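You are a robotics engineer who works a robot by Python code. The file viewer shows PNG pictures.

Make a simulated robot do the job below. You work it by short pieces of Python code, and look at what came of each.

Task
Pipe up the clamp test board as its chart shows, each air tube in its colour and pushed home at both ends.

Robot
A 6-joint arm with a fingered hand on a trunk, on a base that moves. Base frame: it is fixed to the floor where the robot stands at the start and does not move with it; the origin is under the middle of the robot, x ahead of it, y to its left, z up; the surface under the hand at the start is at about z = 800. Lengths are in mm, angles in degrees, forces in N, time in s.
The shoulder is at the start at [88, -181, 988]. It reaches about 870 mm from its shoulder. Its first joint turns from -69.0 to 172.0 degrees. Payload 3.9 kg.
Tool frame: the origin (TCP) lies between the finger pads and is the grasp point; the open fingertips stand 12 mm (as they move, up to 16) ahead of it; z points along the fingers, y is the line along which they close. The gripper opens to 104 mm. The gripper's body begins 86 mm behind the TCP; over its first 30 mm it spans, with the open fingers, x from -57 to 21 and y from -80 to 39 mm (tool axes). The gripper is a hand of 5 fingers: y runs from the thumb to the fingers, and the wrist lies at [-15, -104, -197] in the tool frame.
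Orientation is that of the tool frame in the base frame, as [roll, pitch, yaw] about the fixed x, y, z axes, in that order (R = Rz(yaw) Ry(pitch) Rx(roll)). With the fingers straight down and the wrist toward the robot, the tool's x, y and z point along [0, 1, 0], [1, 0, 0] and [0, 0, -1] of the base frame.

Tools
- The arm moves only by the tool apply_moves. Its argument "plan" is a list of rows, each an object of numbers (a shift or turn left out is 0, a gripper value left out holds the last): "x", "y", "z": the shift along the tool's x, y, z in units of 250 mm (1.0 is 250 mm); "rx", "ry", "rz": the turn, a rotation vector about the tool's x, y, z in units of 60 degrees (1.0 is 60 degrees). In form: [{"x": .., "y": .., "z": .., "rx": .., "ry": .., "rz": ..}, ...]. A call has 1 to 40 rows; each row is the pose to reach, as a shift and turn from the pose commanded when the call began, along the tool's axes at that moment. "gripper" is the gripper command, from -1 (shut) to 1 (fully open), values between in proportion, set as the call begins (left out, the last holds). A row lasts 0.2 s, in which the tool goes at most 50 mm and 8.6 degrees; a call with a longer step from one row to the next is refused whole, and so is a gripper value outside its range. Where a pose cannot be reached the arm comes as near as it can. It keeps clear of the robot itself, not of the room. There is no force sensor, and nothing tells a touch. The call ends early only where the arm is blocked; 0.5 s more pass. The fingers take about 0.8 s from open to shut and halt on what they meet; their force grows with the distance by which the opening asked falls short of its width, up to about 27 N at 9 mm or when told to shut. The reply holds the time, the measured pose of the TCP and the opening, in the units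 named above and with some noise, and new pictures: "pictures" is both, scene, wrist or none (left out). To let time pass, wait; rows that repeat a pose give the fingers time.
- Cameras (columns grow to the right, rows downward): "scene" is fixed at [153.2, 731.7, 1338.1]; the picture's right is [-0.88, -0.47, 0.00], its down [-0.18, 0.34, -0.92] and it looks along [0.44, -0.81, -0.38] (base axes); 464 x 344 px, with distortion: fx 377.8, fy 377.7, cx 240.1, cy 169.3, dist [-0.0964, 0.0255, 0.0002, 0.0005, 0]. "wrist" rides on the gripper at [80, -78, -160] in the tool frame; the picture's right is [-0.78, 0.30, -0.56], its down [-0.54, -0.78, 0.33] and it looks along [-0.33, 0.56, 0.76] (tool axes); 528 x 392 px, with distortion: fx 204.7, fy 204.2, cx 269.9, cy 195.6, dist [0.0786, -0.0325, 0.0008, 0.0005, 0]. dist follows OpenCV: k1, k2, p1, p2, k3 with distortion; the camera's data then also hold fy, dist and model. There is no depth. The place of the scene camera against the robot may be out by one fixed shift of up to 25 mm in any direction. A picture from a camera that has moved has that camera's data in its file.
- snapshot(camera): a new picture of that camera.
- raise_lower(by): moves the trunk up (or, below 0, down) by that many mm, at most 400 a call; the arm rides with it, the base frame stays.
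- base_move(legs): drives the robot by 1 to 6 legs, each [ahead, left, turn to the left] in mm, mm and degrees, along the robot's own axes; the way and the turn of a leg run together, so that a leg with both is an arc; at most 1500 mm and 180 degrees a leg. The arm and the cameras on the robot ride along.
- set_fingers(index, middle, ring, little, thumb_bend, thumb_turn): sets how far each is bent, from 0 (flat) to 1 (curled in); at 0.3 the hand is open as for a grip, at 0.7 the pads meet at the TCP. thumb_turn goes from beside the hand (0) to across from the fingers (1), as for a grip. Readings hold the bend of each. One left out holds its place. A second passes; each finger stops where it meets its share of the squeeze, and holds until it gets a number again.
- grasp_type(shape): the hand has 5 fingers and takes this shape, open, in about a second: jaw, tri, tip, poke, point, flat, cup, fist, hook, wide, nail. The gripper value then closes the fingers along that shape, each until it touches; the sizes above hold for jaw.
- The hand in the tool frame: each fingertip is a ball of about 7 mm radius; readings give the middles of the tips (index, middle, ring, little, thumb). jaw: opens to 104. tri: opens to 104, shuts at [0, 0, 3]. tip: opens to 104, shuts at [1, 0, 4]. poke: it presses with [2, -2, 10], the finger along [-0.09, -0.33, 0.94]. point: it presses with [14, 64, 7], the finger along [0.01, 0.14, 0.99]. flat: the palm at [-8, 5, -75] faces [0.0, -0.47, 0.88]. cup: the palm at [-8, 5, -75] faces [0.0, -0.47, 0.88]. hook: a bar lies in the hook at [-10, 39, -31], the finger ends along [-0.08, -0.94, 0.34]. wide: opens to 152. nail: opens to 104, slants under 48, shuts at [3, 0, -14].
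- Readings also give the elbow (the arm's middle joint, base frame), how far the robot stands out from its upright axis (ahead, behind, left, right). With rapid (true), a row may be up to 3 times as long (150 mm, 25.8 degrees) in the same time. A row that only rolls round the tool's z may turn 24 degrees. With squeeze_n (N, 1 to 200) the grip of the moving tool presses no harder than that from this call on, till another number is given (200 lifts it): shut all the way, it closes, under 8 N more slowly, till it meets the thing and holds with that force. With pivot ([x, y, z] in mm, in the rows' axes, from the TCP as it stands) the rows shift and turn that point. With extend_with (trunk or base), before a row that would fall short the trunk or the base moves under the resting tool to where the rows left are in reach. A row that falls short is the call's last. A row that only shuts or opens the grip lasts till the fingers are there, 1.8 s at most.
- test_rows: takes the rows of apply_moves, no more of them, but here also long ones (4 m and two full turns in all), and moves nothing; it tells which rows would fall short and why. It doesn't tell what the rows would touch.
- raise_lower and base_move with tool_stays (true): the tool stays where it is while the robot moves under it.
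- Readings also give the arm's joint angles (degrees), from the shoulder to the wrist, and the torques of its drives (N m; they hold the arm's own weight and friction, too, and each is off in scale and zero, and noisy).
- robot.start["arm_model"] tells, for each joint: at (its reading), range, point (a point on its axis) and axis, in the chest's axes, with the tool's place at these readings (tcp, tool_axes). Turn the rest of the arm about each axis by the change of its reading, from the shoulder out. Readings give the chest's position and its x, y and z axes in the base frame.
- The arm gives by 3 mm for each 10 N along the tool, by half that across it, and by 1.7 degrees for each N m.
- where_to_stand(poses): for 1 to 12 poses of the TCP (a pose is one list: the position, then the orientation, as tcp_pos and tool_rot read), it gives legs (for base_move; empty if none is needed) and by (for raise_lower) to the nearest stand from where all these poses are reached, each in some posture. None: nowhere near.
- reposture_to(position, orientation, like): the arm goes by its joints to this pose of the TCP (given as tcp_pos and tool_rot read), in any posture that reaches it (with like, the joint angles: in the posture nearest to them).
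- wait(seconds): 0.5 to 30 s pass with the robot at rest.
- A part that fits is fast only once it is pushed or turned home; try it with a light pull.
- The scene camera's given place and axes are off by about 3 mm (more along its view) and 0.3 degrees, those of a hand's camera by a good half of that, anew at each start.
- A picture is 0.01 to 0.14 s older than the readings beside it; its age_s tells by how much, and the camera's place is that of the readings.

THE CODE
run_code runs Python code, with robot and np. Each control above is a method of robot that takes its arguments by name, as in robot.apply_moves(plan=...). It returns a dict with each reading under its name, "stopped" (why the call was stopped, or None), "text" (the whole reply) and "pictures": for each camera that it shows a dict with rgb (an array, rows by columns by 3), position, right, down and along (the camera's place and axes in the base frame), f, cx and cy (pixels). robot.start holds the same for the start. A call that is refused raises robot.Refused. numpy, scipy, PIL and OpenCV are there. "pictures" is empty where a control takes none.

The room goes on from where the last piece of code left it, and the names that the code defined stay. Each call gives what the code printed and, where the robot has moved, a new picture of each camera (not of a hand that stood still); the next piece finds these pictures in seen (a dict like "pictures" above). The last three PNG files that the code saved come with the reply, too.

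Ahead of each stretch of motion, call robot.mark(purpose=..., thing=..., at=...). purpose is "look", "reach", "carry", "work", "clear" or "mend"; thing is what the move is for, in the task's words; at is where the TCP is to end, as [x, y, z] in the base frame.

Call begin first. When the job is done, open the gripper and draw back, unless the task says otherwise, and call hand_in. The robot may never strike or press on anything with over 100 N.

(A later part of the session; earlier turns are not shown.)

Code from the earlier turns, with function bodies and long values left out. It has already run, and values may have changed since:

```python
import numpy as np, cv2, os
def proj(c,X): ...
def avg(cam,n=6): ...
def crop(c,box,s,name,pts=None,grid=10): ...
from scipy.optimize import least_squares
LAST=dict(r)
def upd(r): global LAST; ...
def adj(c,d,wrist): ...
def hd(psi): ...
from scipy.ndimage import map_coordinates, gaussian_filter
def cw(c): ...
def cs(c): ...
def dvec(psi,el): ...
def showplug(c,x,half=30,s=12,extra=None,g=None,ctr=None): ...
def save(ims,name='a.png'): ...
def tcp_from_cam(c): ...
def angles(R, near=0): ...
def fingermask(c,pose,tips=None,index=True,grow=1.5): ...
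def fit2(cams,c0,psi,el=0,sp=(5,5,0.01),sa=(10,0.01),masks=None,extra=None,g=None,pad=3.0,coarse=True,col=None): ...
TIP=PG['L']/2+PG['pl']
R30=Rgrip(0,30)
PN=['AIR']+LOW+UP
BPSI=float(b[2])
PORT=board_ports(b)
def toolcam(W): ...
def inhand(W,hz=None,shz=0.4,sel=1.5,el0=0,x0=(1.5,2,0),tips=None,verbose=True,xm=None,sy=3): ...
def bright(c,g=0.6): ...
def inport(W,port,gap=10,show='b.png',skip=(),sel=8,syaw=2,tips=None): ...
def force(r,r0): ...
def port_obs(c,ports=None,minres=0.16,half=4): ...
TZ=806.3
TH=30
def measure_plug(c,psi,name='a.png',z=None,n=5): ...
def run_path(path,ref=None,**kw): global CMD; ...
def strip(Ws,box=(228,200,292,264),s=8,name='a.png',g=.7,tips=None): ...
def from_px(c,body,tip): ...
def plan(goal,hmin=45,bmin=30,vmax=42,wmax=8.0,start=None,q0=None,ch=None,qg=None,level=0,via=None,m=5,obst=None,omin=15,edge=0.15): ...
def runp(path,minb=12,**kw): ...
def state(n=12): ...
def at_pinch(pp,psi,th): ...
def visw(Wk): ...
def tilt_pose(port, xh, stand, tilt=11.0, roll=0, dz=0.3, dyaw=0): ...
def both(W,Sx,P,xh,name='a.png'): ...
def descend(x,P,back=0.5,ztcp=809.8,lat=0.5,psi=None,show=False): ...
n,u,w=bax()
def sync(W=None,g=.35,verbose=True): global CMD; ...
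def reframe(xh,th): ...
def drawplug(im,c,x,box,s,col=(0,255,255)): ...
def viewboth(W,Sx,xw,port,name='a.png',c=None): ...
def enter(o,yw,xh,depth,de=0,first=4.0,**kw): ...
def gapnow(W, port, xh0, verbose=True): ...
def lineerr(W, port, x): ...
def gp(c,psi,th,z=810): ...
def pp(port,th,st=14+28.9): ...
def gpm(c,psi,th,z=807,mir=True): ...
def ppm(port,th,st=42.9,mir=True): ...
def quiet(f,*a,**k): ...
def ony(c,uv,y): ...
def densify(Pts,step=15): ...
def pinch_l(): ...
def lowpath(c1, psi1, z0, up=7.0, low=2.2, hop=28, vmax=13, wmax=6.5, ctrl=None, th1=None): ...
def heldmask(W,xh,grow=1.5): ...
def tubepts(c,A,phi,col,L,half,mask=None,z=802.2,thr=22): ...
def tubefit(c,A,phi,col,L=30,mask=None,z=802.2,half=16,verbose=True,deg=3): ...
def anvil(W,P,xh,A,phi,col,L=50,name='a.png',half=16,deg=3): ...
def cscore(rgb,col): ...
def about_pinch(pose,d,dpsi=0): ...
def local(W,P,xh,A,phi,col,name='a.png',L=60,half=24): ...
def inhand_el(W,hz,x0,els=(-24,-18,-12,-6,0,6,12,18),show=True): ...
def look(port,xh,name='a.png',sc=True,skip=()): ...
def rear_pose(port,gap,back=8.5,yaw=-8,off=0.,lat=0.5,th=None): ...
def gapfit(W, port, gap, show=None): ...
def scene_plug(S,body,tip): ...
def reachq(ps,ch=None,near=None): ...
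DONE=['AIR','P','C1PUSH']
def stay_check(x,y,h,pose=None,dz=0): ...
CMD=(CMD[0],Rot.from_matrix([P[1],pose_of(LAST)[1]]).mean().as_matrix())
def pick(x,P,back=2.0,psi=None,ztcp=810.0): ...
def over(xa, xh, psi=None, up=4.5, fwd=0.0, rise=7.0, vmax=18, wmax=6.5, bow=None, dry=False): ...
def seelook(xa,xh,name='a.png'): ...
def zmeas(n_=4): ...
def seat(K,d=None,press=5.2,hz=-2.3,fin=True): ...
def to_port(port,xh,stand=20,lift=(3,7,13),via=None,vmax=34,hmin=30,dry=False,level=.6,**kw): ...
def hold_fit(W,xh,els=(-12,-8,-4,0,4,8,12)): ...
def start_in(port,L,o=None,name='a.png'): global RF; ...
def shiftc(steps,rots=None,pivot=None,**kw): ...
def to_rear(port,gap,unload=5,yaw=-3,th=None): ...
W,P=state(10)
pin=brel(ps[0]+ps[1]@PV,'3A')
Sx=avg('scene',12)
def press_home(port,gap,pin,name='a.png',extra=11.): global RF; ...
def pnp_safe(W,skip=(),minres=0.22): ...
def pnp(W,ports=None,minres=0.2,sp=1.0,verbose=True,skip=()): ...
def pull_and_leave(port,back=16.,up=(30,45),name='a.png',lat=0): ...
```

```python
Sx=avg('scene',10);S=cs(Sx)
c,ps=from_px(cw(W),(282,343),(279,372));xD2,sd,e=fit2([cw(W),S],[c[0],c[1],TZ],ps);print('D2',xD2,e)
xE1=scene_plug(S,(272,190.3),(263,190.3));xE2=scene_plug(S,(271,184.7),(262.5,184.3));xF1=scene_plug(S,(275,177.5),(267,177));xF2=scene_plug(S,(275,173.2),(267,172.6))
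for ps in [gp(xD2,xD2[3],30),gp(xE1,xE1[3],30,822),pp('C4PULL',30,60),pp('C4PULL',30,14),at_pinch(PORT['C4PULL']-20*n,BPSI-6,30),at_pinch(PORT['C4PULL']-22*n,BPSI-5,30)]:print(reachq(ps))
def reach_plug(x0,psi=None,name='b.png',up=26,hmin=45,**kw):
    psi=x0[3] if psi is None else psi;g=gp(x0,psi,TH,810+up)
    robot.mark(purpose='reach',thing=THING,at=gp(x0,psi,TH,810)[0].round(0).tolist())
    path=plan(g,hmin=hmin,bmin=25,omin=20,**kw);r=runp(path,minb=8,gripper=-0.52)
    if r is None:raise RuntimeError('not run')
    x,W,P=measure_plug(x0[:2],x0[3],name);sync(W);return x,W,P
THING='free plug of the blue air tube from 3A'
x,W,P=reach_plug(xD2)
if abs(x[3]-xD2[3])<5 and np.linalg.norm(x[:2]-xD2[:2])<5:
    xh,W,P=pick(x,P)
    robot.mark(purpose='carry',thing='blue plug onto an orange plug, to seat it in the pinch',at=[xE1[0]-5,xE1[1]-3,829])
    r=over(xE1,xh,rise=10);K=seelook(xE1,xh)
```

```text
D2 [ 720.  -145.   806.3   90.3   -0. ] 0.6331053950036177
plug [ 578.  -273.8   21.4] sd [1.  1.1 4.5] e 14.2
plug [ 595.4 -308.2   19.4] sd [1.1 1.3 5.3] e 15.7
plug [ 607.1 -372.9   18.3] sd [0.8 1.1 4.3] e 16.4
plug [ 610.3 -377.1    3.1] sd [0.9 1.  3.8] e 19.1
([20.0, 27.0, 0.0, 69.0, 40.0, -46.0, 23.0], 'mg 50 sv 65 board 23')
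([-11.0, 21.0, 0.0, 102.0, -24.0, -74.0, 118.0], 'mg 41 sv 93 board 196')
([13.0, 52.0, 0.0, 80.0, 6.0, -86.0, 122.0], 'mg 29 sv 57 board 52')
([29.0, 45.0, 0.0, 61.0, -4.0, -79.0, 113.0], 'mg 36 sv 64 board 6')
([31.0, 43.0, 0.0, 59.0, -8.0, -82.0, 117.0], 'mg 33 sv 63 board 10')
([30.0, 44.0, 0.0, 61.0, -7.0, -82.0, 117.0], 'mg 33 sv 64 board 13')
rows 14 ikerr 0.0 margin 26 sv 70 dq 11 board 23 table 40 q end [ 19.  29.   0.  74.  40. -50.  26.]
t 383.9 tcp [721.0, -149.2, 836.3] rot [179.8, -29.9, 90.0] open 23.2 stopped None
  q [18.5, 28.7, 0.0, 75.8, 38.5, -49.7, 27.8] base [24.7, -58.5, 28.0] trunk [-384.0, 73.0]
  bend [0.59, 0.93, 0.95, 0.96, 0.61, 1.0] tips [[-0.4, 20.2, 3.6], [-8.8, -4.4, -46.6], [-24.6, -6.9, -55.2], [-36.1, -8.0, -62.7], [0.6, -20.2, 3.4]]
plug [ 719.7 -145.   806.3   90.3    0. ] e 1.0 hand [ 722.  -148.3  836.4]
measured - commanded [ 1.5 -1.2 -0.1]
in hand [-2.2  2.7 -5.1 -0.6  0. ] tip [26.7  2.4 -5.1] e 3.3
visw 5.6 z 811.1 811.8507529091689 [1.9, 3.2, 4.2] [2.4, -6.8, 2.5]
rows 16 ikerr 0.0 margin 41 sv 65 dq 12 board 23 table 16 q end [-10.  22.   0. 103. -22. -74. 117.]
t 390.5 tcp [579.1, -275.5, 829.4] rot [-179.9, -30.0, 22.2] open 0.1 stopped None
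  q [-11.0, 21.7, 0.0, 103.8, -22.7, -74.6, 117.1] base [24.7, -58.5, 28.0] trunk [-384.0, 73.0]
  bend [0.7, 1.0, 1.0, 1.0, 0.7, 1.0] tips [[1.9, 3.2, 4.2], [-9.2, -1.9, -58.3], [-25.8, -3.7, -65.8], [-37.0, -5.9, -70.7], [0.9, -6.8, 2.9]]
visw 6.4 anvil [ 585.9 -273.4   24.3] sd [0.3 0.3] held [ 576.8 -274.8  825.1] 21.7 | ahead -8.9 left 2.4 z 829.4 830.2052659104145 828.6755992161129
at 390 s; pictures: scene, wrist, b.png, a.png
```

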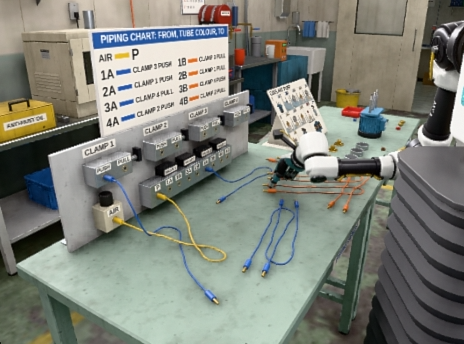

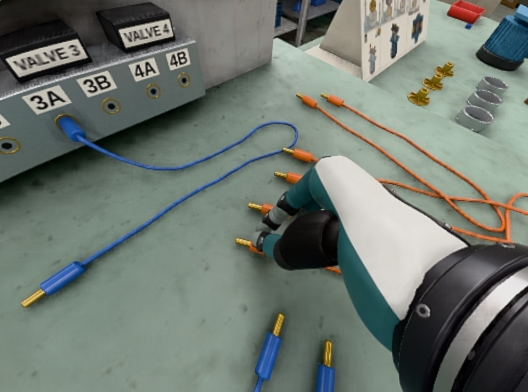

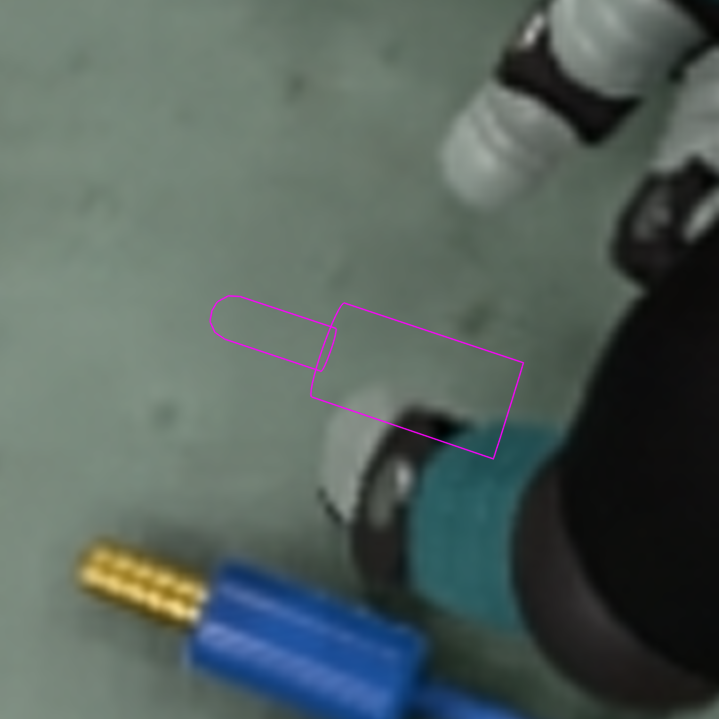

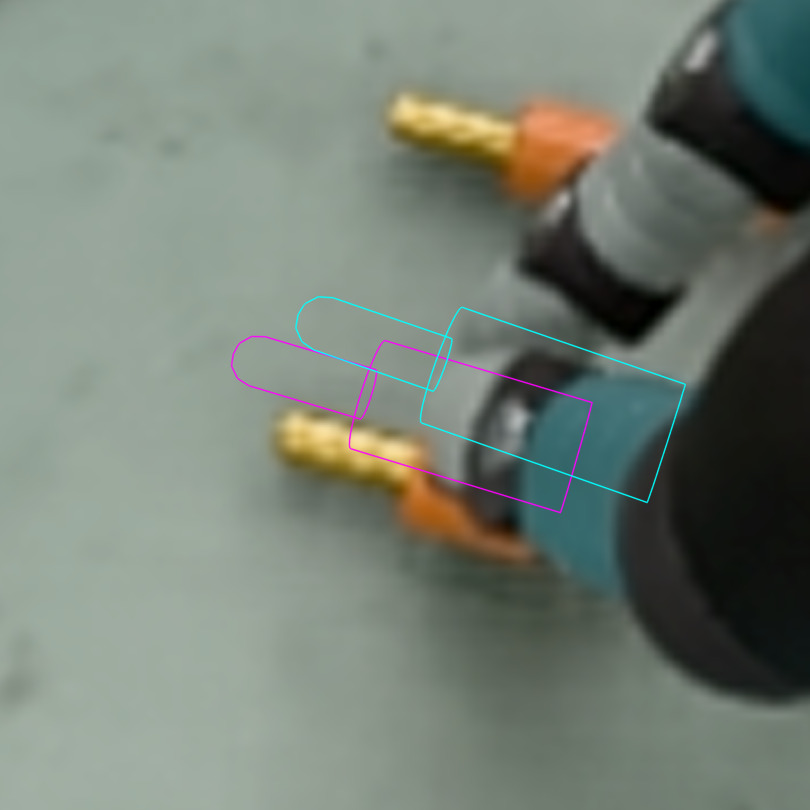

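```python
def colour_at(c,x,mask=None):
    d=dvec(x[3],x[4]);P_=np.array([x[:3]+s*d+[0,0,2] for s in np.linspace(-9,9,7)]);uv=proj(c,P_)
    if mask is not None:
        k=~mask[np.clip(np.round(uv[:,1]).astype(int),0,mask.shape[0]-1),np.clip(np.round(uv[:,0]).astype(int),0,mask.shape[1]-1)]
        if k.sum()>=2:uv=uv[k]
    f=np.array([map_coordinates(c['rgb'][...,i].astype(float),[uv[:,1],uv[:,0]],order=1) for i in range(3)]).T;m=np.median(f,0);s=m.mean()+20
    return 'b' if (m[2]-m[1])/s>.14 else 'o' if (m[0]-m[1])/s>.22 else 'y' if (m[0]-m[2])/s>.35 else None
def wplug(W,body,tip,col):
    c=cw(W);a,ps=from_px(c,body,tip);m=fingermask(c,tcp_from_cam(W));x,sd,e=fit2([c],[a[0],a[1],TZ],ps,masks=[m]);k=colour_at(c,x)
    print('plug',x[[0,1,3]],'sd',sd[[0,1,3]],'e %.1f'%e,'colour',k,'' if k==col else '!!! NOT FOUND');return x
def reach_plug(x0,col,psi=None,name='b.png',up=26,hmin=45,**kw):
    psi=x0[3] if psi is None else psi;g=gp(x0,psi,TH,810+up)
    robot.mark(purpose='reach',thing=THING,at=gp(x0,psi,TH,810)[0].round(0).tolist())
    path=plan(g,hmin=hmin,bmin=25,omin=20,**kw);r=runp(path,minb=8,gripper=-0.52)
    if r is None:raise RuntimeError('not run')
    x,W,P=measure_plug(x0[:2],x0[3],name);sync(W)
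    assert colour_at(cw(W),x)==col and abs(x[3]-x0[3])<9 and np.linalg.norm(x[:2]-x0[:2])<8,'plug not found'
    return x,W,P
def pick(x,P,col,back=2.0,psi=None,ztcp=810.0):
    r=descend(x,P,back=back,ztcp=ztcp,psi=psi,lat=0.8)
    r=upd(robot.apply_moves(plan=[dict(x=0)]*6,gripper=-1,squeeze_n=8))
    W,P=state(8);xh,ct,m=inhand(W,hz=float(np.clip(806.35-(P[0][2]+r['tcp_pos'][2])/2,-6.3,-5.5)),x0=(4.5,2.5,0));print('visw %.1f'%visw(W)[3],'z',r['tcp_pos'][2],P[0][2],r['fingertips'][0],r['fingertips'][4])
    assert colour_at(ct,xh)==col and r['fingertips'][0][1]-r['fingertips'][4][1]>17,'nothing in the pinch'
    return xh,W,P
W,P=state(10)
xD2=wplug(W,(62,279),(26,303),'b');xE1=wplug(W,(262,247),(237,241),'o');xE2=wplug(W,(272,210),(250,205),'o');xF1=wplug(W,(294,178),(276,173),'o');xF2=wplug(W,(305,157),(285,149),'o')
xG1=wplug(W,(309,102),(297,96),'o');xG2=wplug(W,(334,101),(322,95),'o');xC1=wplug(W,(268,355),(281,315),'b');xC2=wplug(W,(325,383),(328,342),'b')
save([showplug(bright(cw(W),.8),x_,24,6) for x_ in (xD2,xE1,xE2,xF1,xF2)],'a.png')
```

```text
plug [ 684.7 -142.2   88.4] sd [0.  0.  0.2] e 6.3 colour b 
plug [ 575.9 -270.6   25.4] sd [0.2 0.3 0.8] e 6.2 colour None !!! NOT FOUND
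plug [ 595.5 -309.3   22.9] sd [0.2 0.2 0.5] e 11.8 colour y !!! NOT FOUND
plug [ 609.4 -365.7   28.8] sd [0.2 0.1 0.6] e 21.8 colour o 
plug [ 620.8 -408.1   19.9] sd [0.1 0.  0.5] e 9.0 colour o 
plug [ 687.1 -522.6   -6.5] sd [0.3 0.2 0.8] e 7.8 colour o 
plug [ 656.  -560.2    2.2] sd [0.2 0.2 0.9] e 7.7 colour o 
plug [ 517.8 -210.9  -73.1] sd [0.  0.  0.2] e 6.7 colour b 
plug [ 474.2 -222.9  -65.7] sd [0.1 0.1 0.3] e 5.6 colour b
at 390 s; pictures: a.png
```

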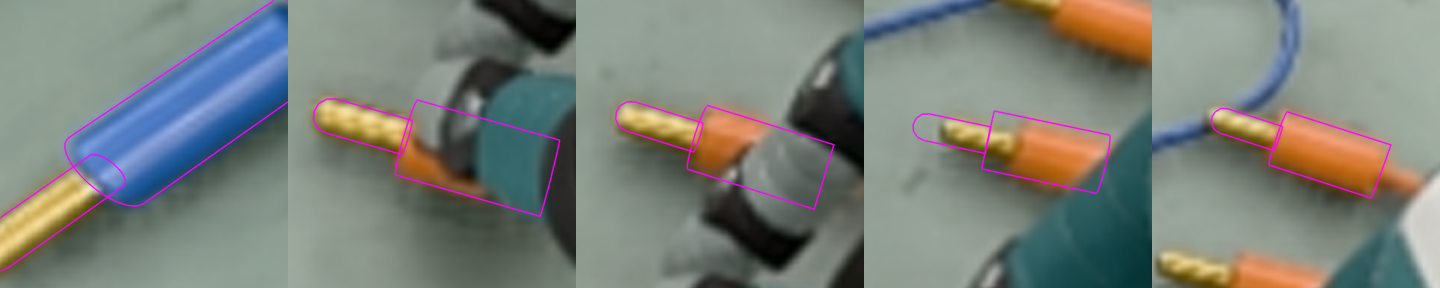

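```python
x,W,P=reach_plug(xD2,'b',hmin=40)
xh,W,P=pick(x,P,'b')
robot.mark(purpose='carry',thing='blue plug onto an orange plug, to seat it in the pinch',at=[xE1[0]-5,xE1[1]-3,829])
r=over(xE1,xh,rise=10);K=seelook(xE1,xh)
```

```text
rows 10 ikerr 0.0 margin 39 sv 76 dq 11 board 59 table 40 q end [ 11.  29.   0.  85.  34. -50.  35.]
t 392.9 tcp [685.4, -145.2, 836.9] rot [179.8, -30.2, 88.4] open 25.6 stopped None
  q [10.4, 28.9, 0.0, 86.3, 34.0, -50.0, 36.3] base [24.7, -58.5, 28.0] trunk [-384.0, 73.0]
  bend [0.6, 0.93, 0.95, 0.96, 0.6, 1.0] tips [[-0.1, 19.0, 4.0], [-9.2, -4.0, -47.3], [-24.8, -7.4, -55.1], [-36.1, -8.0, -62.0], [0.7, -20.1, 2.7]]
plug [ 685.3 -144.4  806.3   87.4   -0. ] e 5.1 hand [ 686.5 -145.6  837. ]
measured - commanded [ 1.3 -0.7  0.6]
in hand [ 6.6  2.6 -5.5  0.4 -0.1] tip [35.5  2.8 -5.6] e 5.3
visw 5.9 z 812.1 811.627659334306 [1.5, 8.6, 4.0] [2.0, -12.1, 3.6]
rows 15 ikerr 0.0 margin 39 sv 71 dq 12 board 58 table 16 q end [-14.  23.   0. 105. -21. -72. 116.]
t 400.6 tcp [571.3, -276.6, 829.4] rot [-179.9, -30.1, 25.0] open 4.0 stopped None
  q [-14.1, 23.1, 0.0, 106.1, -21.5, -72.5, 116.6] base [24.7, -58.5, 28.0] trunk [-384.0, 73.0]
  bend [0.67, 0.99, 1.0, 1.0, 0.68, 1.0] tips [[1.2, 9.0, 3.3], [-8.0, -4.5, -56.2], [-24.7, -5.0, -63.1], [-37.1, -6.8, -68.9], [1.2, -12.3, 3.3]]
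visw 6.7 anvil [ 576.1 -269.9   25.2] sd [0.2 0.2] held [ 575.8 -271.5  823.2] 25.6 | ahead -1.0 left -1.4 z 829.4 828.7365831722391 829.05506568299
at 401 s; pictures: scene, wrist, b.png, a.png
```

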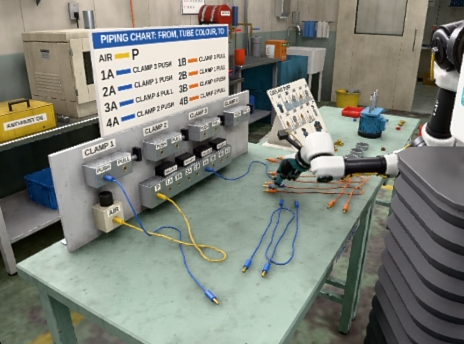

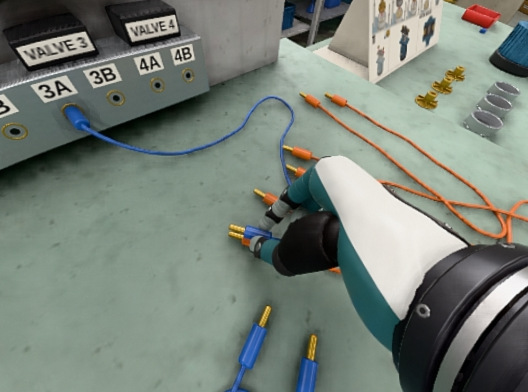

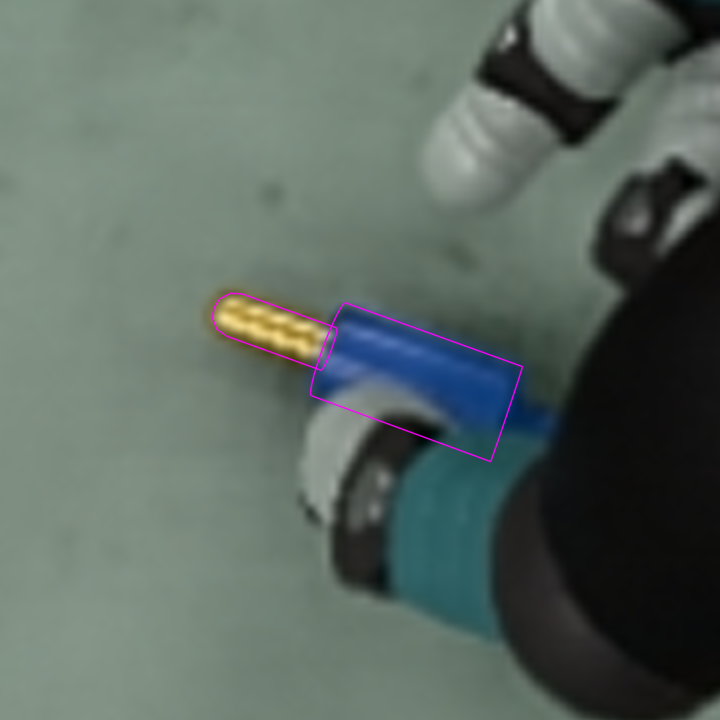

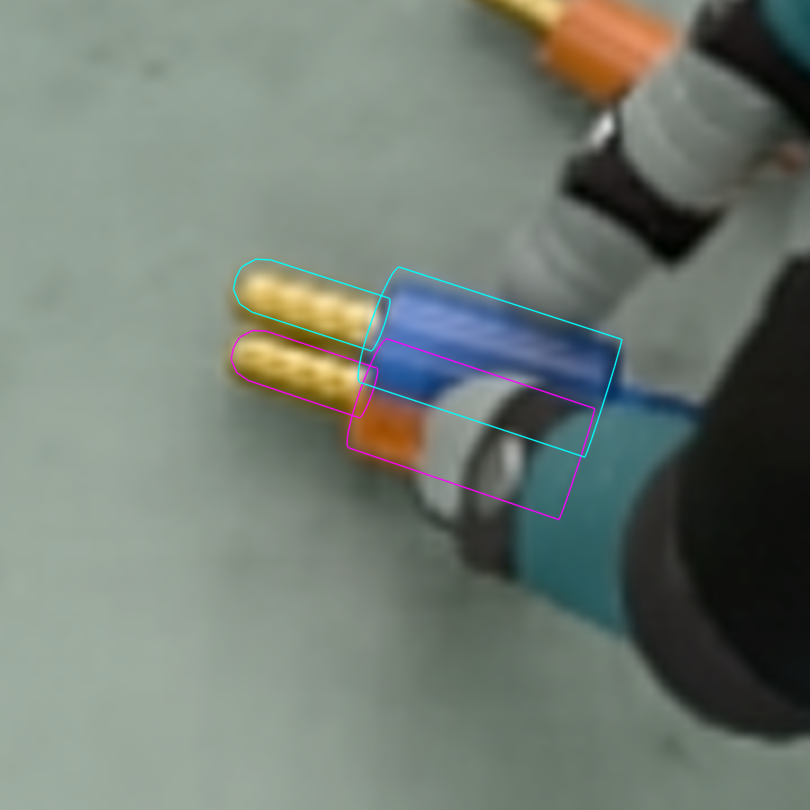

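```python
def cage(K,left=None,hz=-2.6,g=-0.76,name='b.png',fwd=0.):
    xh=K['xh'];a=K['xa'][3];left=K['left'] if left is None else left
    d=-left*hd(a+90)-(K['ahead']-0.5)*hd(a)*(abs(K['ahead']-0.5)>2.5);dz=819.05-xh[2]-K['z']+0.1;p0,R=CMD
    robot.mark(purpose='work',thing='seat the plug deeper in the pinch',at=(p0+d+[0,0,dz+xh[2]-hz]).round(0).tolist())
    r=run_path([(p0+d+[0,0,dz*f],R) for f in (.4,.8,1)]);z1,W1=zmeas();p0=CMD[0];t=(819.05-hz)-(z1+(819.05-xh[2]))/2;sh=1.0*hd(a+90)+fwd*hd(a)
    r=run_path([(p0,R),(p0+sh*.5,R),(p0+sh+[0,0,t*.4],R),(p0+sh+[0,0,t*.8],R),(p0+sh+[0,0,t],R)],gripper=g);z2,W2=zmeas(8)
    print('contact z %.1f (expected %.1f) -> hz %.1f'%(z1,819.05-xh[2],819.05-z2),r['fingertips'][0],r['fingertips'][4],'visw %.1f'%visw(W2)[3])
    strip([K['W'],W1,W2],box=(222,204,286,264),s=8,name=name);return z2,W2
z2,W2=cage(K,left=-1.0)
```

```text
contact z 825.0 (expected 824.6) -> hz -3.5 [0.9, 12.5, 3.7] [1.7, -15.4, 2.4] visw 10.3
at 403 s; pictures: scene, wrist, b.png
```

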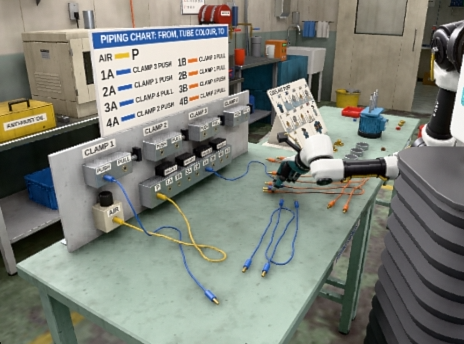

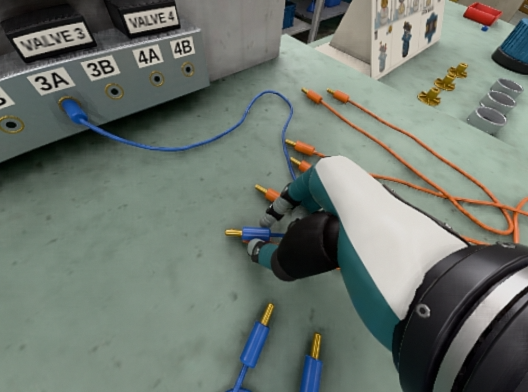

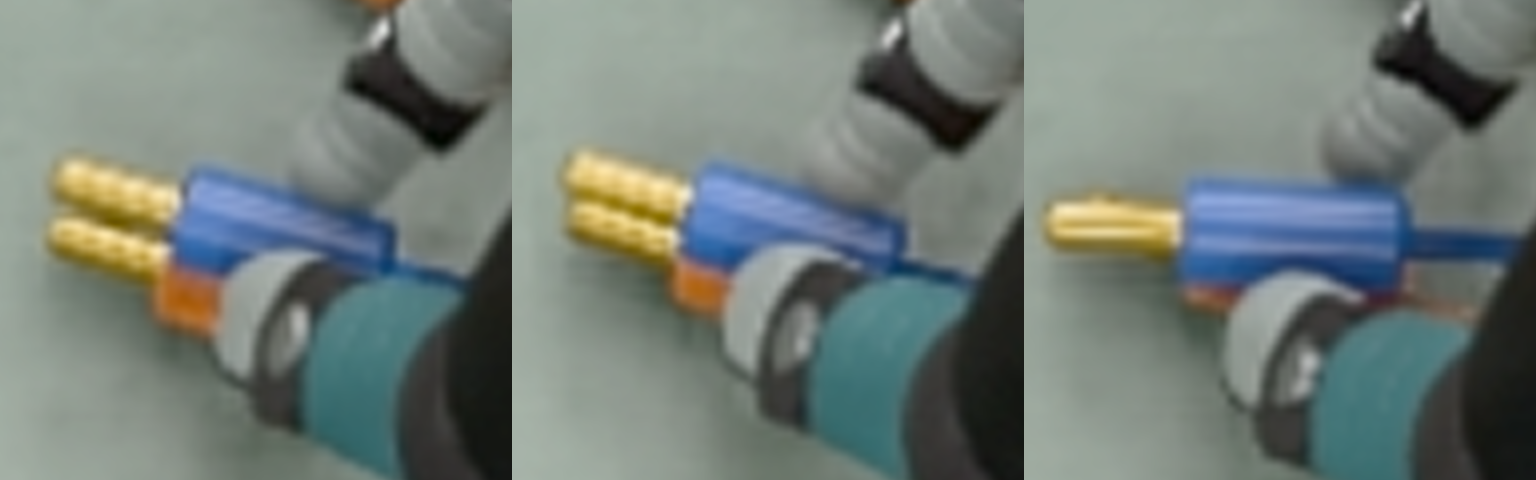

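```python
def recentre(W2,z2,col,hzt=-2.6,xc=5.2):
    hz=819.05-z2;best=None
    for y0 in (-14,0,14):
        x,ct,m=inhand(W2,hz=hz,x0=(7,1.5,y0),verbose=False);k=np.linalg.norm(x[:2]-[7,1.5])
        c=toolcam(W2);xx,sd,e=fit2([c],x[:3],x[3],0,sp=(6,3,.05),sa=(10,.01),masks=[m],coarse=False)
        if best is None or e<best[1]:best=(xx,e)
    x=best[0];print('caged',x,'e %.1f'%best[1]);ph=angles(CMD[1],0)[0]
    along=(x[0]-xc);along=along if abs(along)>1.5 else 0;dpsi=.7*x[3] if abs(x[3])>6 else 0;dz=min(0,hz-hzt) if abs(hz-hzt)>.7 else 0
    if along or dpsi or dz:
        d=along*hd(ph+x[3])+[0,0,dz];r=run_path([about_pinch(CMD,d*f,dpsi*f) for f in ((.5,1) if abs(dpsi)<16 else (.33,.66,1))])
    r=upd(robot.apply_moves(plan=[dict(x=0)]*4,gripper=-1,squeeze_n=8));z,W1=zmeas(8);hz=818.95-z
    xh,ct,m=inhand(W1,hz=hz,x0=(xc,1.8,x[3]*.2));print('hz %.1f'%hz,r['fingertips'][0],r['fingertips'][4],'visw %.1f'%visw(W1)[3]);strip([W2,W1],box=(222,204,286,264),s=8,name='b.png')
    assert colour_at(ct,xh)==col and r['fingertips'][0][1]-r['fingertips'][4][1]>15 and visw(W1)[3]>7.3,'grip not good'
    return xh
xh=recentre(W2,z2,'b');xh[3]=np.clip(xh[3],-4,4)
robot.mark(purpose='carry',thing='blue air tube from 3A to CLAMP 4 PULL',at=tilt_pose('C4PULL',xh,20,0)[0].round(0).tolist())
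r=to_port('C4PULL',xh)
W,P=state(10);sync(W);o=hold_fit(W,xh);xh=o[3,:5]
L=look('C4PULL',xh,skip=DONE)
```

```text
caged [ 8.3  3.4 -3.5 16.8 -0. ] e 7.5
in hand [ 6.8  2.5 -1.2  6.  -0.1] tip [35.6  5.5 -1.2] e 11.9
hz -1.2 [1.2, 8.7, 3.3] [0.8, -13.6, 3.6] visw 9.9
rows 16 ikerr 0.0 margin 26 sv 55 dq 4 board 44 table 27 q end [ 18.  48.   0.  74.   1. -87. 122.]
t 410.5 tcp [723.4, -486.8, 975.3] rot [179.7, -30.2, -6.4] open 7.1 stopped None
  q [16.1, 49.7, 0.0, 77.0, 1.7, -88.1, 122.9] base [24.7, -58.5, 28.0] trunk [-384.0, 73.0]
  bend [0.68, 1.0, 1.0, 1.0, 0.67, 1.0] tips [[1.2, 8.7, 3.3], [-8.8, -2.2, -58.2], [-24.9, -4.5, -66.6], [-37.4, -5.2, -69.8], [2.2, -12.3, 2.4]]
measured - commanded [-2.6 -0.7  0.1]
pitch {-12: np.float64(8.71), -8: np.float64(7.44), -4: np.float64(6.75), 0: np.float64(6.74), 4: np.float64(6.87), 8: np.float64(7.78), 12: np.float64(8.13)} yaw [-0.4  1.6  3.   4.4  6.3  8.2 10. ]
pnp [-0.4  0.7 -0.2] {'C4PUSH': [-0.0, -0.0], 'C4PULL': [-0.1, 0.2]}
in hand [ 7.3  2.2 -1.2  4.4 -0.1] visw 10.2 | tip kin [-21.5  -0.8   0.3] pnp [-21.6  -0.    0.6] yaw 0.5 el 0.1 | centre off axis [-0.3  0.6]
at 410 s; pictures: scene, wrist, b.png, a.png
```

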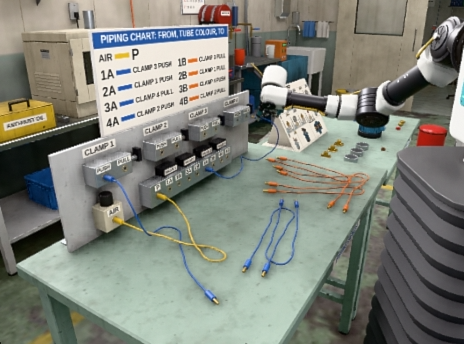

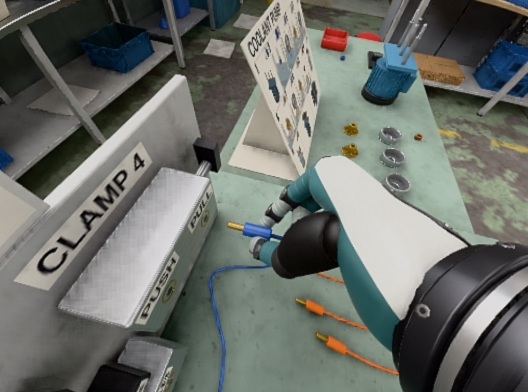

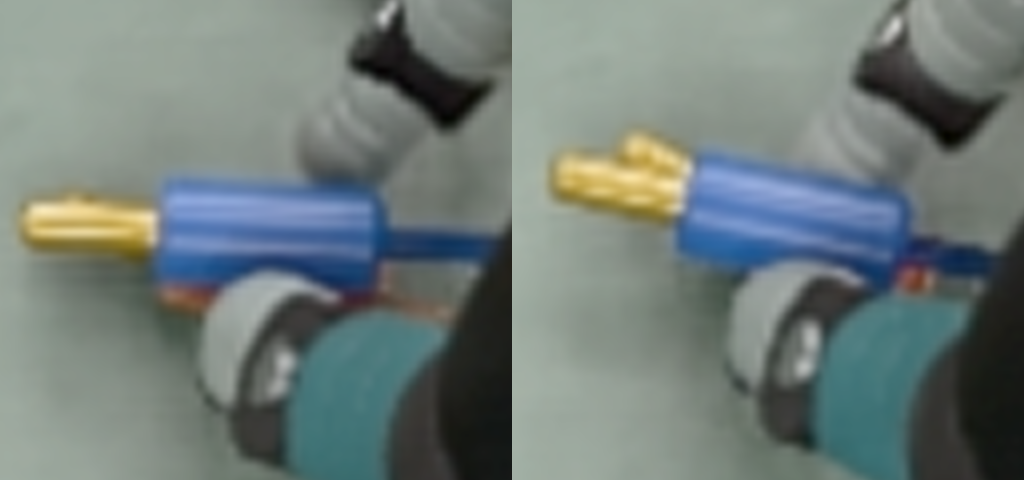

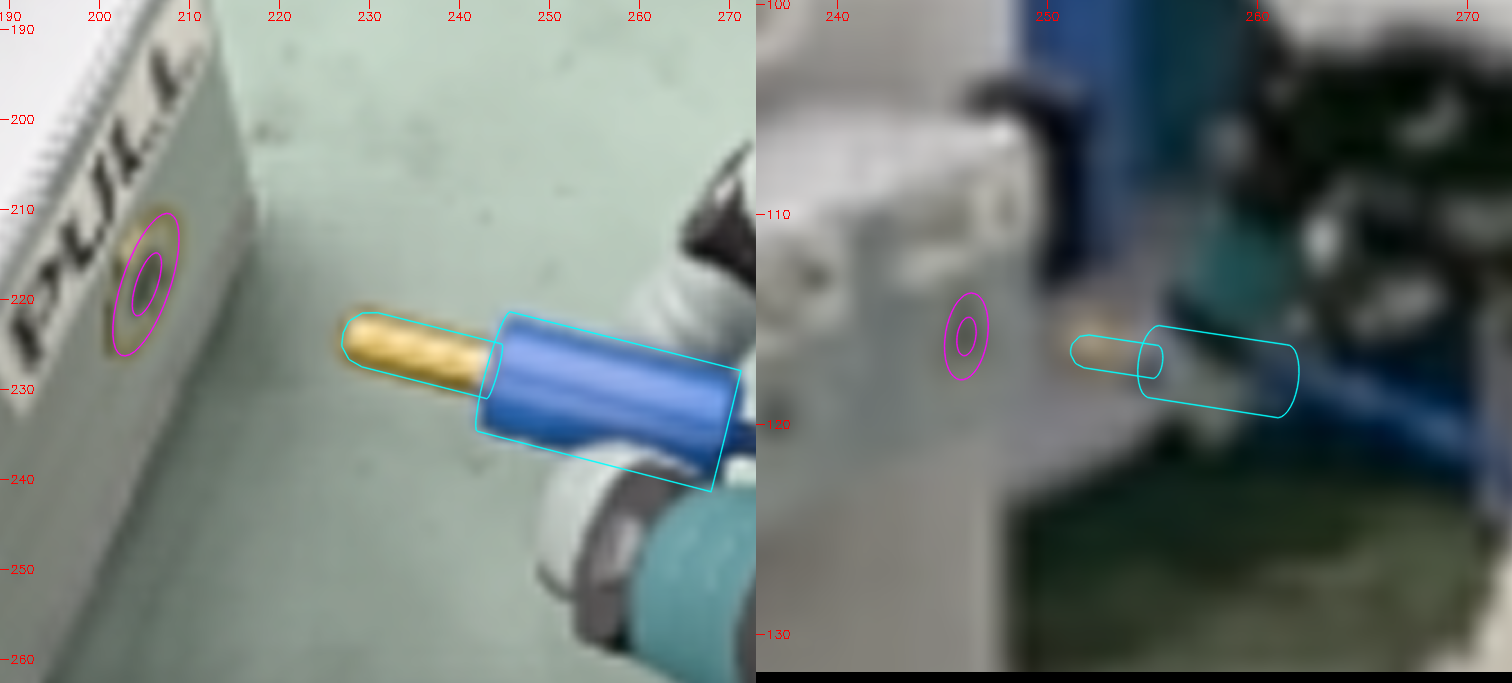

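```python
def scene_res(S,ports):
    out={}
    for k in ports:
        uv=proj(S,PORT[k])[0];yy,xx=np.mgrid[-2:2.01:.25,-2:2.01:.25];g=S['rgb'].astype(float).sum(2)
        V=map_coordinates(g,[uv[1]+yy,uv[0]+xx],order=3);wt=np.maximum(np.percentile(V,35)-V,0)**2;out[k]=(round((wt*xx).sum()/wt.sum(),2),round((wt*yy).sum()/wt.sum(),2),round(np.median(V)-V.min()))
    print(out)
def pin_scene(S,xw):
    # how far the brass pin lies above the fitted place in the scene picture (mm)
    d=dvec(xw[3],xw[4]);f=S['rgb'].astype(float);Y=f[...,0]-f[...,2];zs=np.arange(-9,9.1,.5);prof=np.zeros(len(zs))
    for s in np.linspace(19,26,5):
        uv=proj(S,xw[:3]+s*d+np.outer(zs,w));prof+=map_coordinates(Y,[uv[:,1],uv[:,0]],order=3)/5
    base=np.linspace(prof[:3].mean(),prof[-3:].mean(),len(zs));p=prof-base;wt=np.maximum(p-.35*p.max(),0);z=(wt*zs).sum()/wt.sum();print('pin above fit %.1f mm (contrast %.0f)'%(z,p.max()));return z
S=cs(avg('scene',30));scene_res(S,['C4PUSH','C4PULL','C3PULL','C3PUSH','4A','4B','3B']);pin_scene(S,L['xw'])
x2,xw=both(L['W'],L['S'],L['P'],L['x'])
```

```text
{'C4PUSH': (np.float64(-0.08), np.float64(0.06), 101), 'C4PULL': (np.float64(-0.1), np.float64(-0.16), 92), 'C3PULL': (np.float64(-0.28), np.float64(-0.16), 94), 'C3PUSH': (np.float64(-0.03), np.float64(0.02), 175), '4A': (np.float64(0.23), np.float64(-0.43), 91), '4B': (np.float64(-0.29), np.float64(0.14), 104), '3B': (np.float64(0.27), np.float64(0.27), 142)}
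pin above fit 1.1 mm (contrast 24)
both: in hand [ 7.   2.6  0.2  3.4 -3.1] sd [0.1 0.4 0.8 0.6 1.1] tip [35.9  4.3 -1.4] e 6.8
at 410 s; pictures: a.png
```

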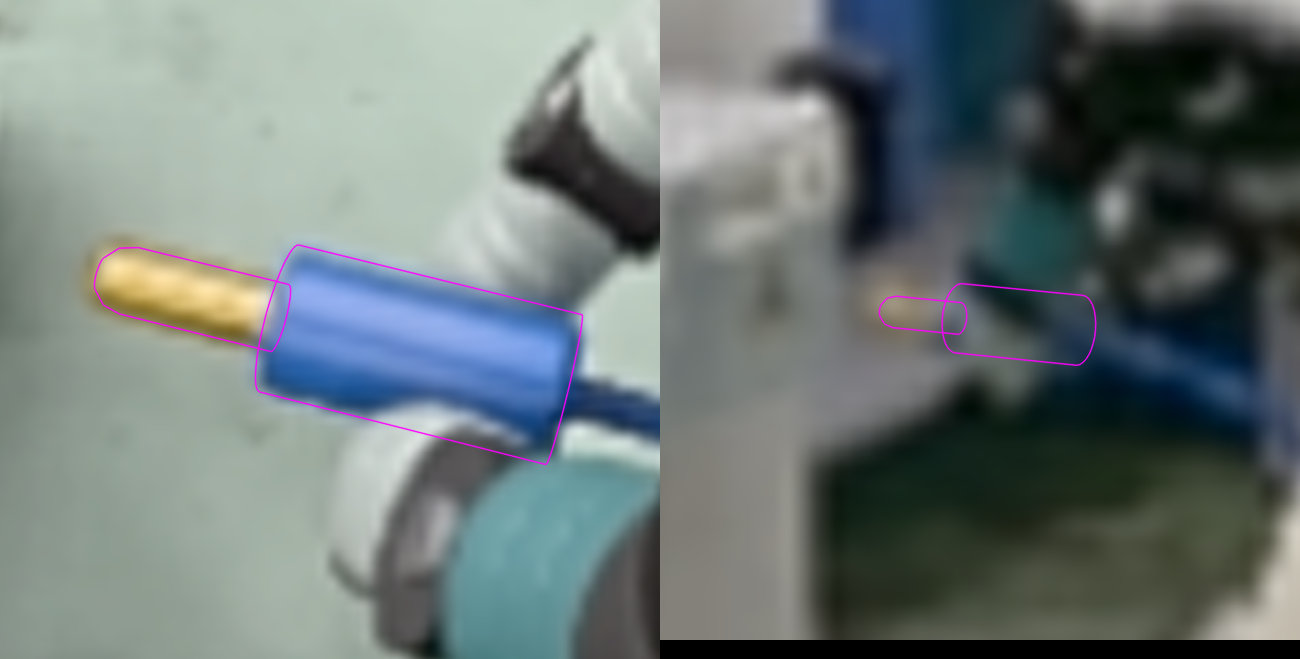

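```python
L['x'][2]+=0.7;L['x'][1]+=0.3
x_,o_=start_in('C4PULL',L,o=[-21.6,0.1,1.2])
```

```text
in hand [ 6.5  1.  -0.5 -0.2 -0.2] depth 0.5 tip off [-3.5 -0.8] yaw -4.6 visw 10.3
F [3.6 1.2 0.8] line [ 0.6 -1.5 -0.6]
at 412 s; pictures: scene, wrist, a.png
```

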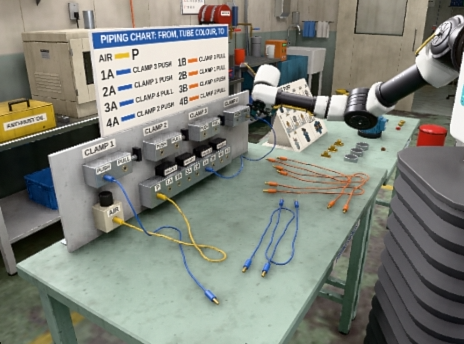

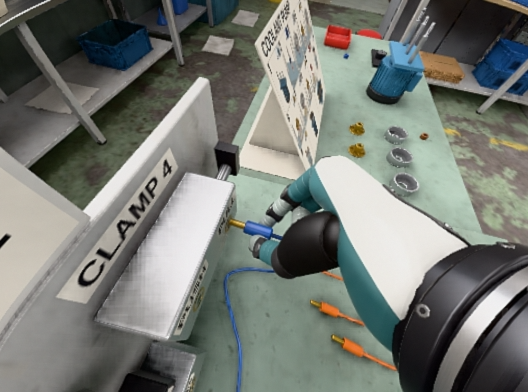

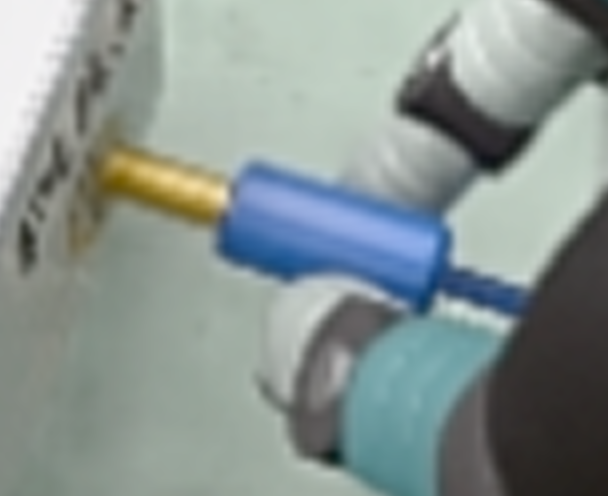

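```python
robot.mark(purpose='mend',thing='line the blue plug up with CLAMP 4 PULL',at=(CMD[0]-7*n).round(0).tolist())
r=shiftc([(-3.5,0,0),(-7.5,0,0)])
W,P=state(10);o=hold_fit(W,x_);L=look('C4PULL',x_,skip=DONE);S=cs(avg('scene',30));pin_scene(S,L['xw']);print(CMD[0],P[0],LAST['tcp_pos'])
```

```text
pitch {-12: np.float64(8.81), -8: np.float64(7.87), -4: np.float64(7.26), 0: np.float64(7.08), 4: np.float64(7.58), 8: np.float64(8.04), 12: np.float64(8.72)} yaw [-5.7 -4.1 -2.9 -1.   0.7  2.5  4.8]
pnp [ 0.3 -0.3 -2.8] {'C4PUSH': [-1.2, 0.7], 'C4PULL': [1.5, -0.9]}
in hand [ 7.9  1.5 -0.5 -1.1 -0.2] visw 10.1 | tip kin [-3.3 -4.1 -0.4] pnp [-3.9 -3.3  2.1] yaw -5.4 el -0.4 | centre off axis [-0.8  2.3]
pin above fit -1.4 mm (contrast 24)
[ 742.3 -487.   974.9] [ 741.8 -487.9  975.2] [741.8, -487.4, 975.3]
at 413 s; pictures: scene, wrist, a.png
```

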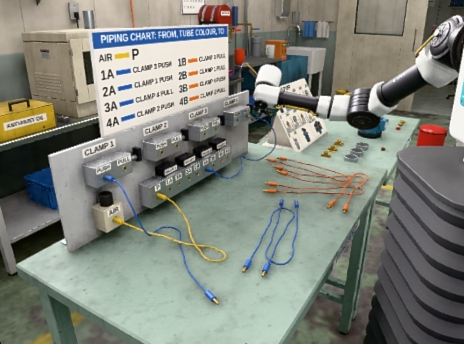

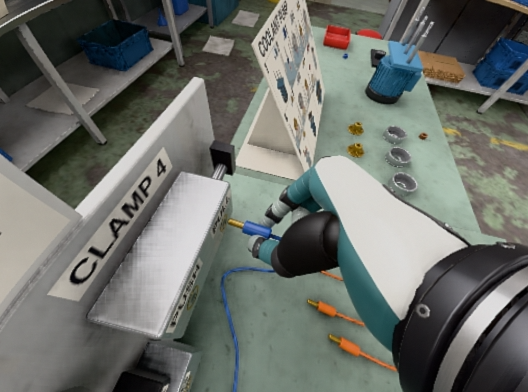

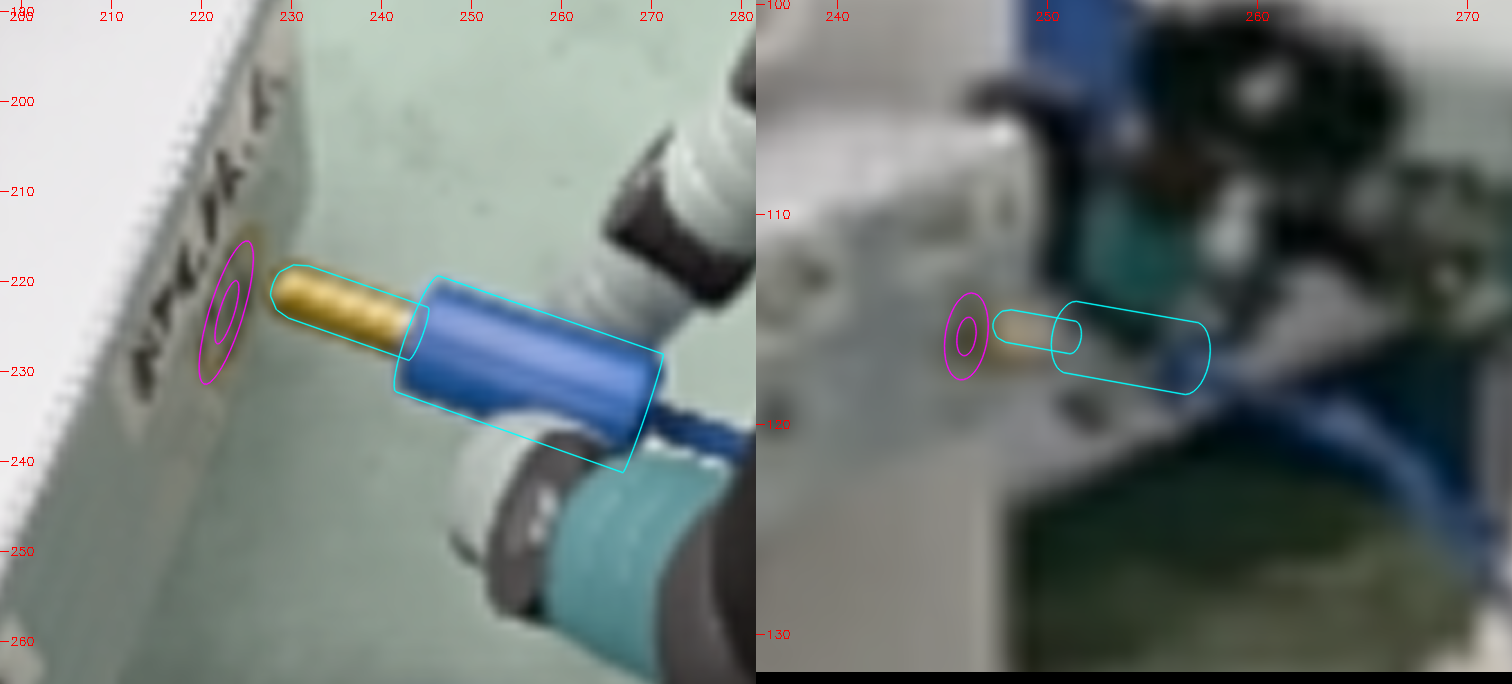

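```python
def correct(o,yw,xh,to=-3.0,de=0):
    pv=R30.T@(xh[:3]+(TIP-2.9)*dvec(xh[3],xh[4]));D=np.array([to-o[0],-o[1],-o[2]]);m=max(2,int(np.ceil(abs(D[0])/8)),int(np.ceil(abs(yw)/4)))
    fs=np.linspace(0,1,m+1)[1:];fs=1-(1-fs)**1.4
    return shiftc([D*[f,min(1,1.25*f),min(1,1.25*f)] for f in fs],[(-yw*min(1,1.25*f),de*min(1,1.25*f)) for f in fs],pv)
def best_off(L,dzs=0.):
    k,p=L['kin'],L['pnp'];o=(2*p+k)/3 if np.abs(p-k).max()<1.8 else k.copy()
    return o
r=correct([-3.5,-3.9,0.4],-5.0,L['x'],to=-3.2)
L=look('C4PULL',L['x'],skip=DONE);S=cs(avg('scene',24));dz=pin_scene(S,L['xw'])
```

```text
pnp [ 0.2 -0.9 -0.5] {'C4PUSH': [-0.3, 0.1], 'C4PULL': [0.4, -0.3]}
in hand [ 7.3  1.7 -0.5 -0.3 -0.3] visw 10.4 | tip kin [-3.4  0.6 -1.6] pnp [-3.5  0.3 -1.1] yaw 0.2 el -0.4 | centre off axis [ 0.2 -0.9]
pin above fit -0.1 mm (contrast 13)
at 414 s; pictures: scene, wrist, a.png
```

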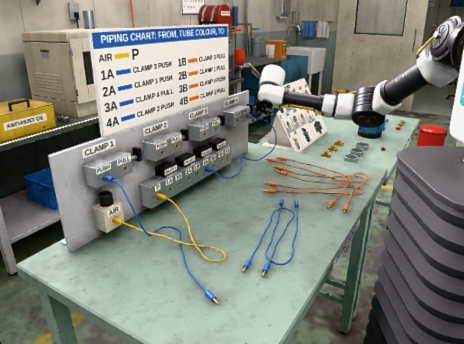

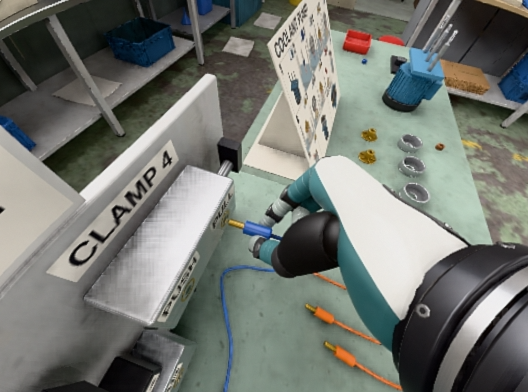

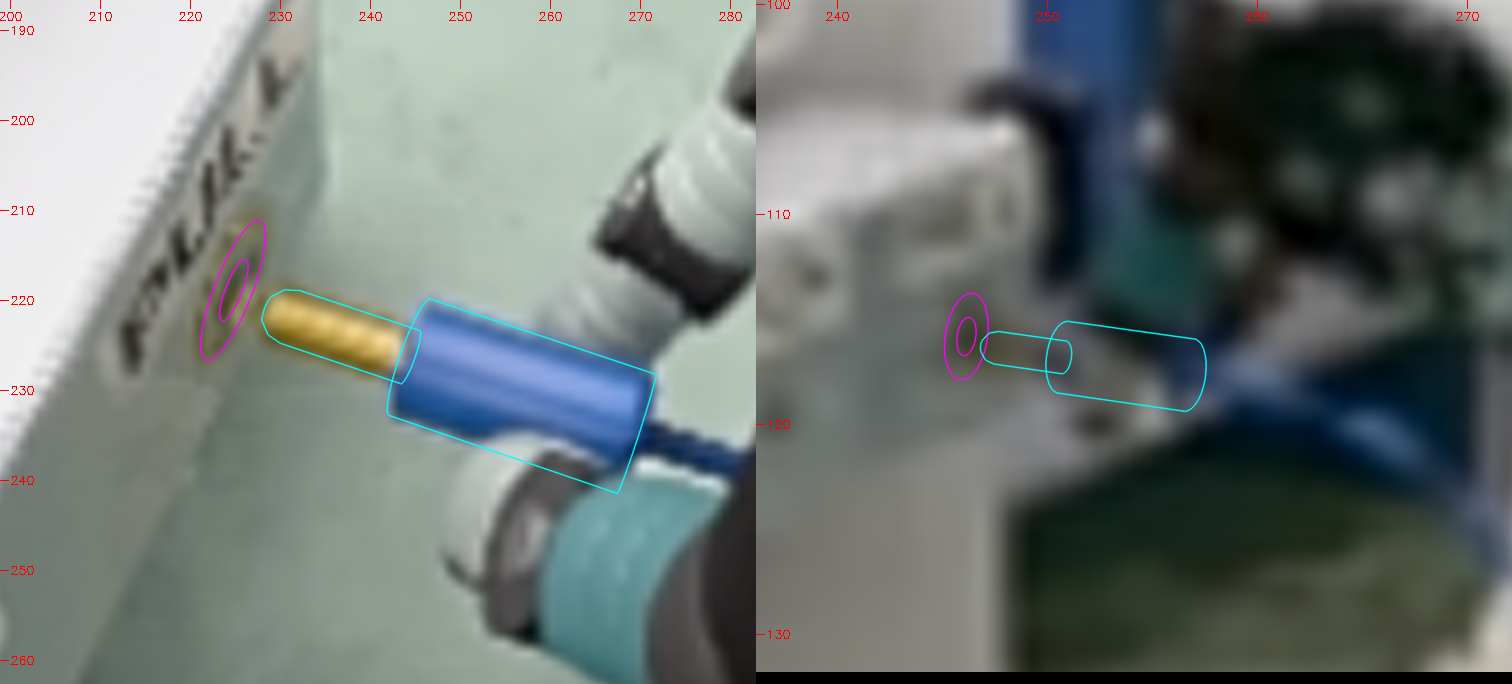

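```python
x_,o_=start_in('C4PULL',L,o=[-3.4,0.4,-1.6])
```

```text
in hand [ 7.   1.4 -0.5 -1.9 -0.4] depth 2.8 tip off [-0.3 -0.9] yaw -1.5 visw 10.5
F [0.9 1.  0.3] line [ 2.8  0.4 -0.8]
in hand [ -2.6 -11.9  -0.4  13.2  -0.4] depth 1.9 tip off [-6.2 -1.2] yaw 10.4 visw 2.4
F [-1.4  2.4  1.5] line [  2.3 -11.   -1.2] [4.5, -4.6, 0.1] [-5.4, 2.5, -1.6]
at 416 s; pictures: scene, wrist, a.png
```

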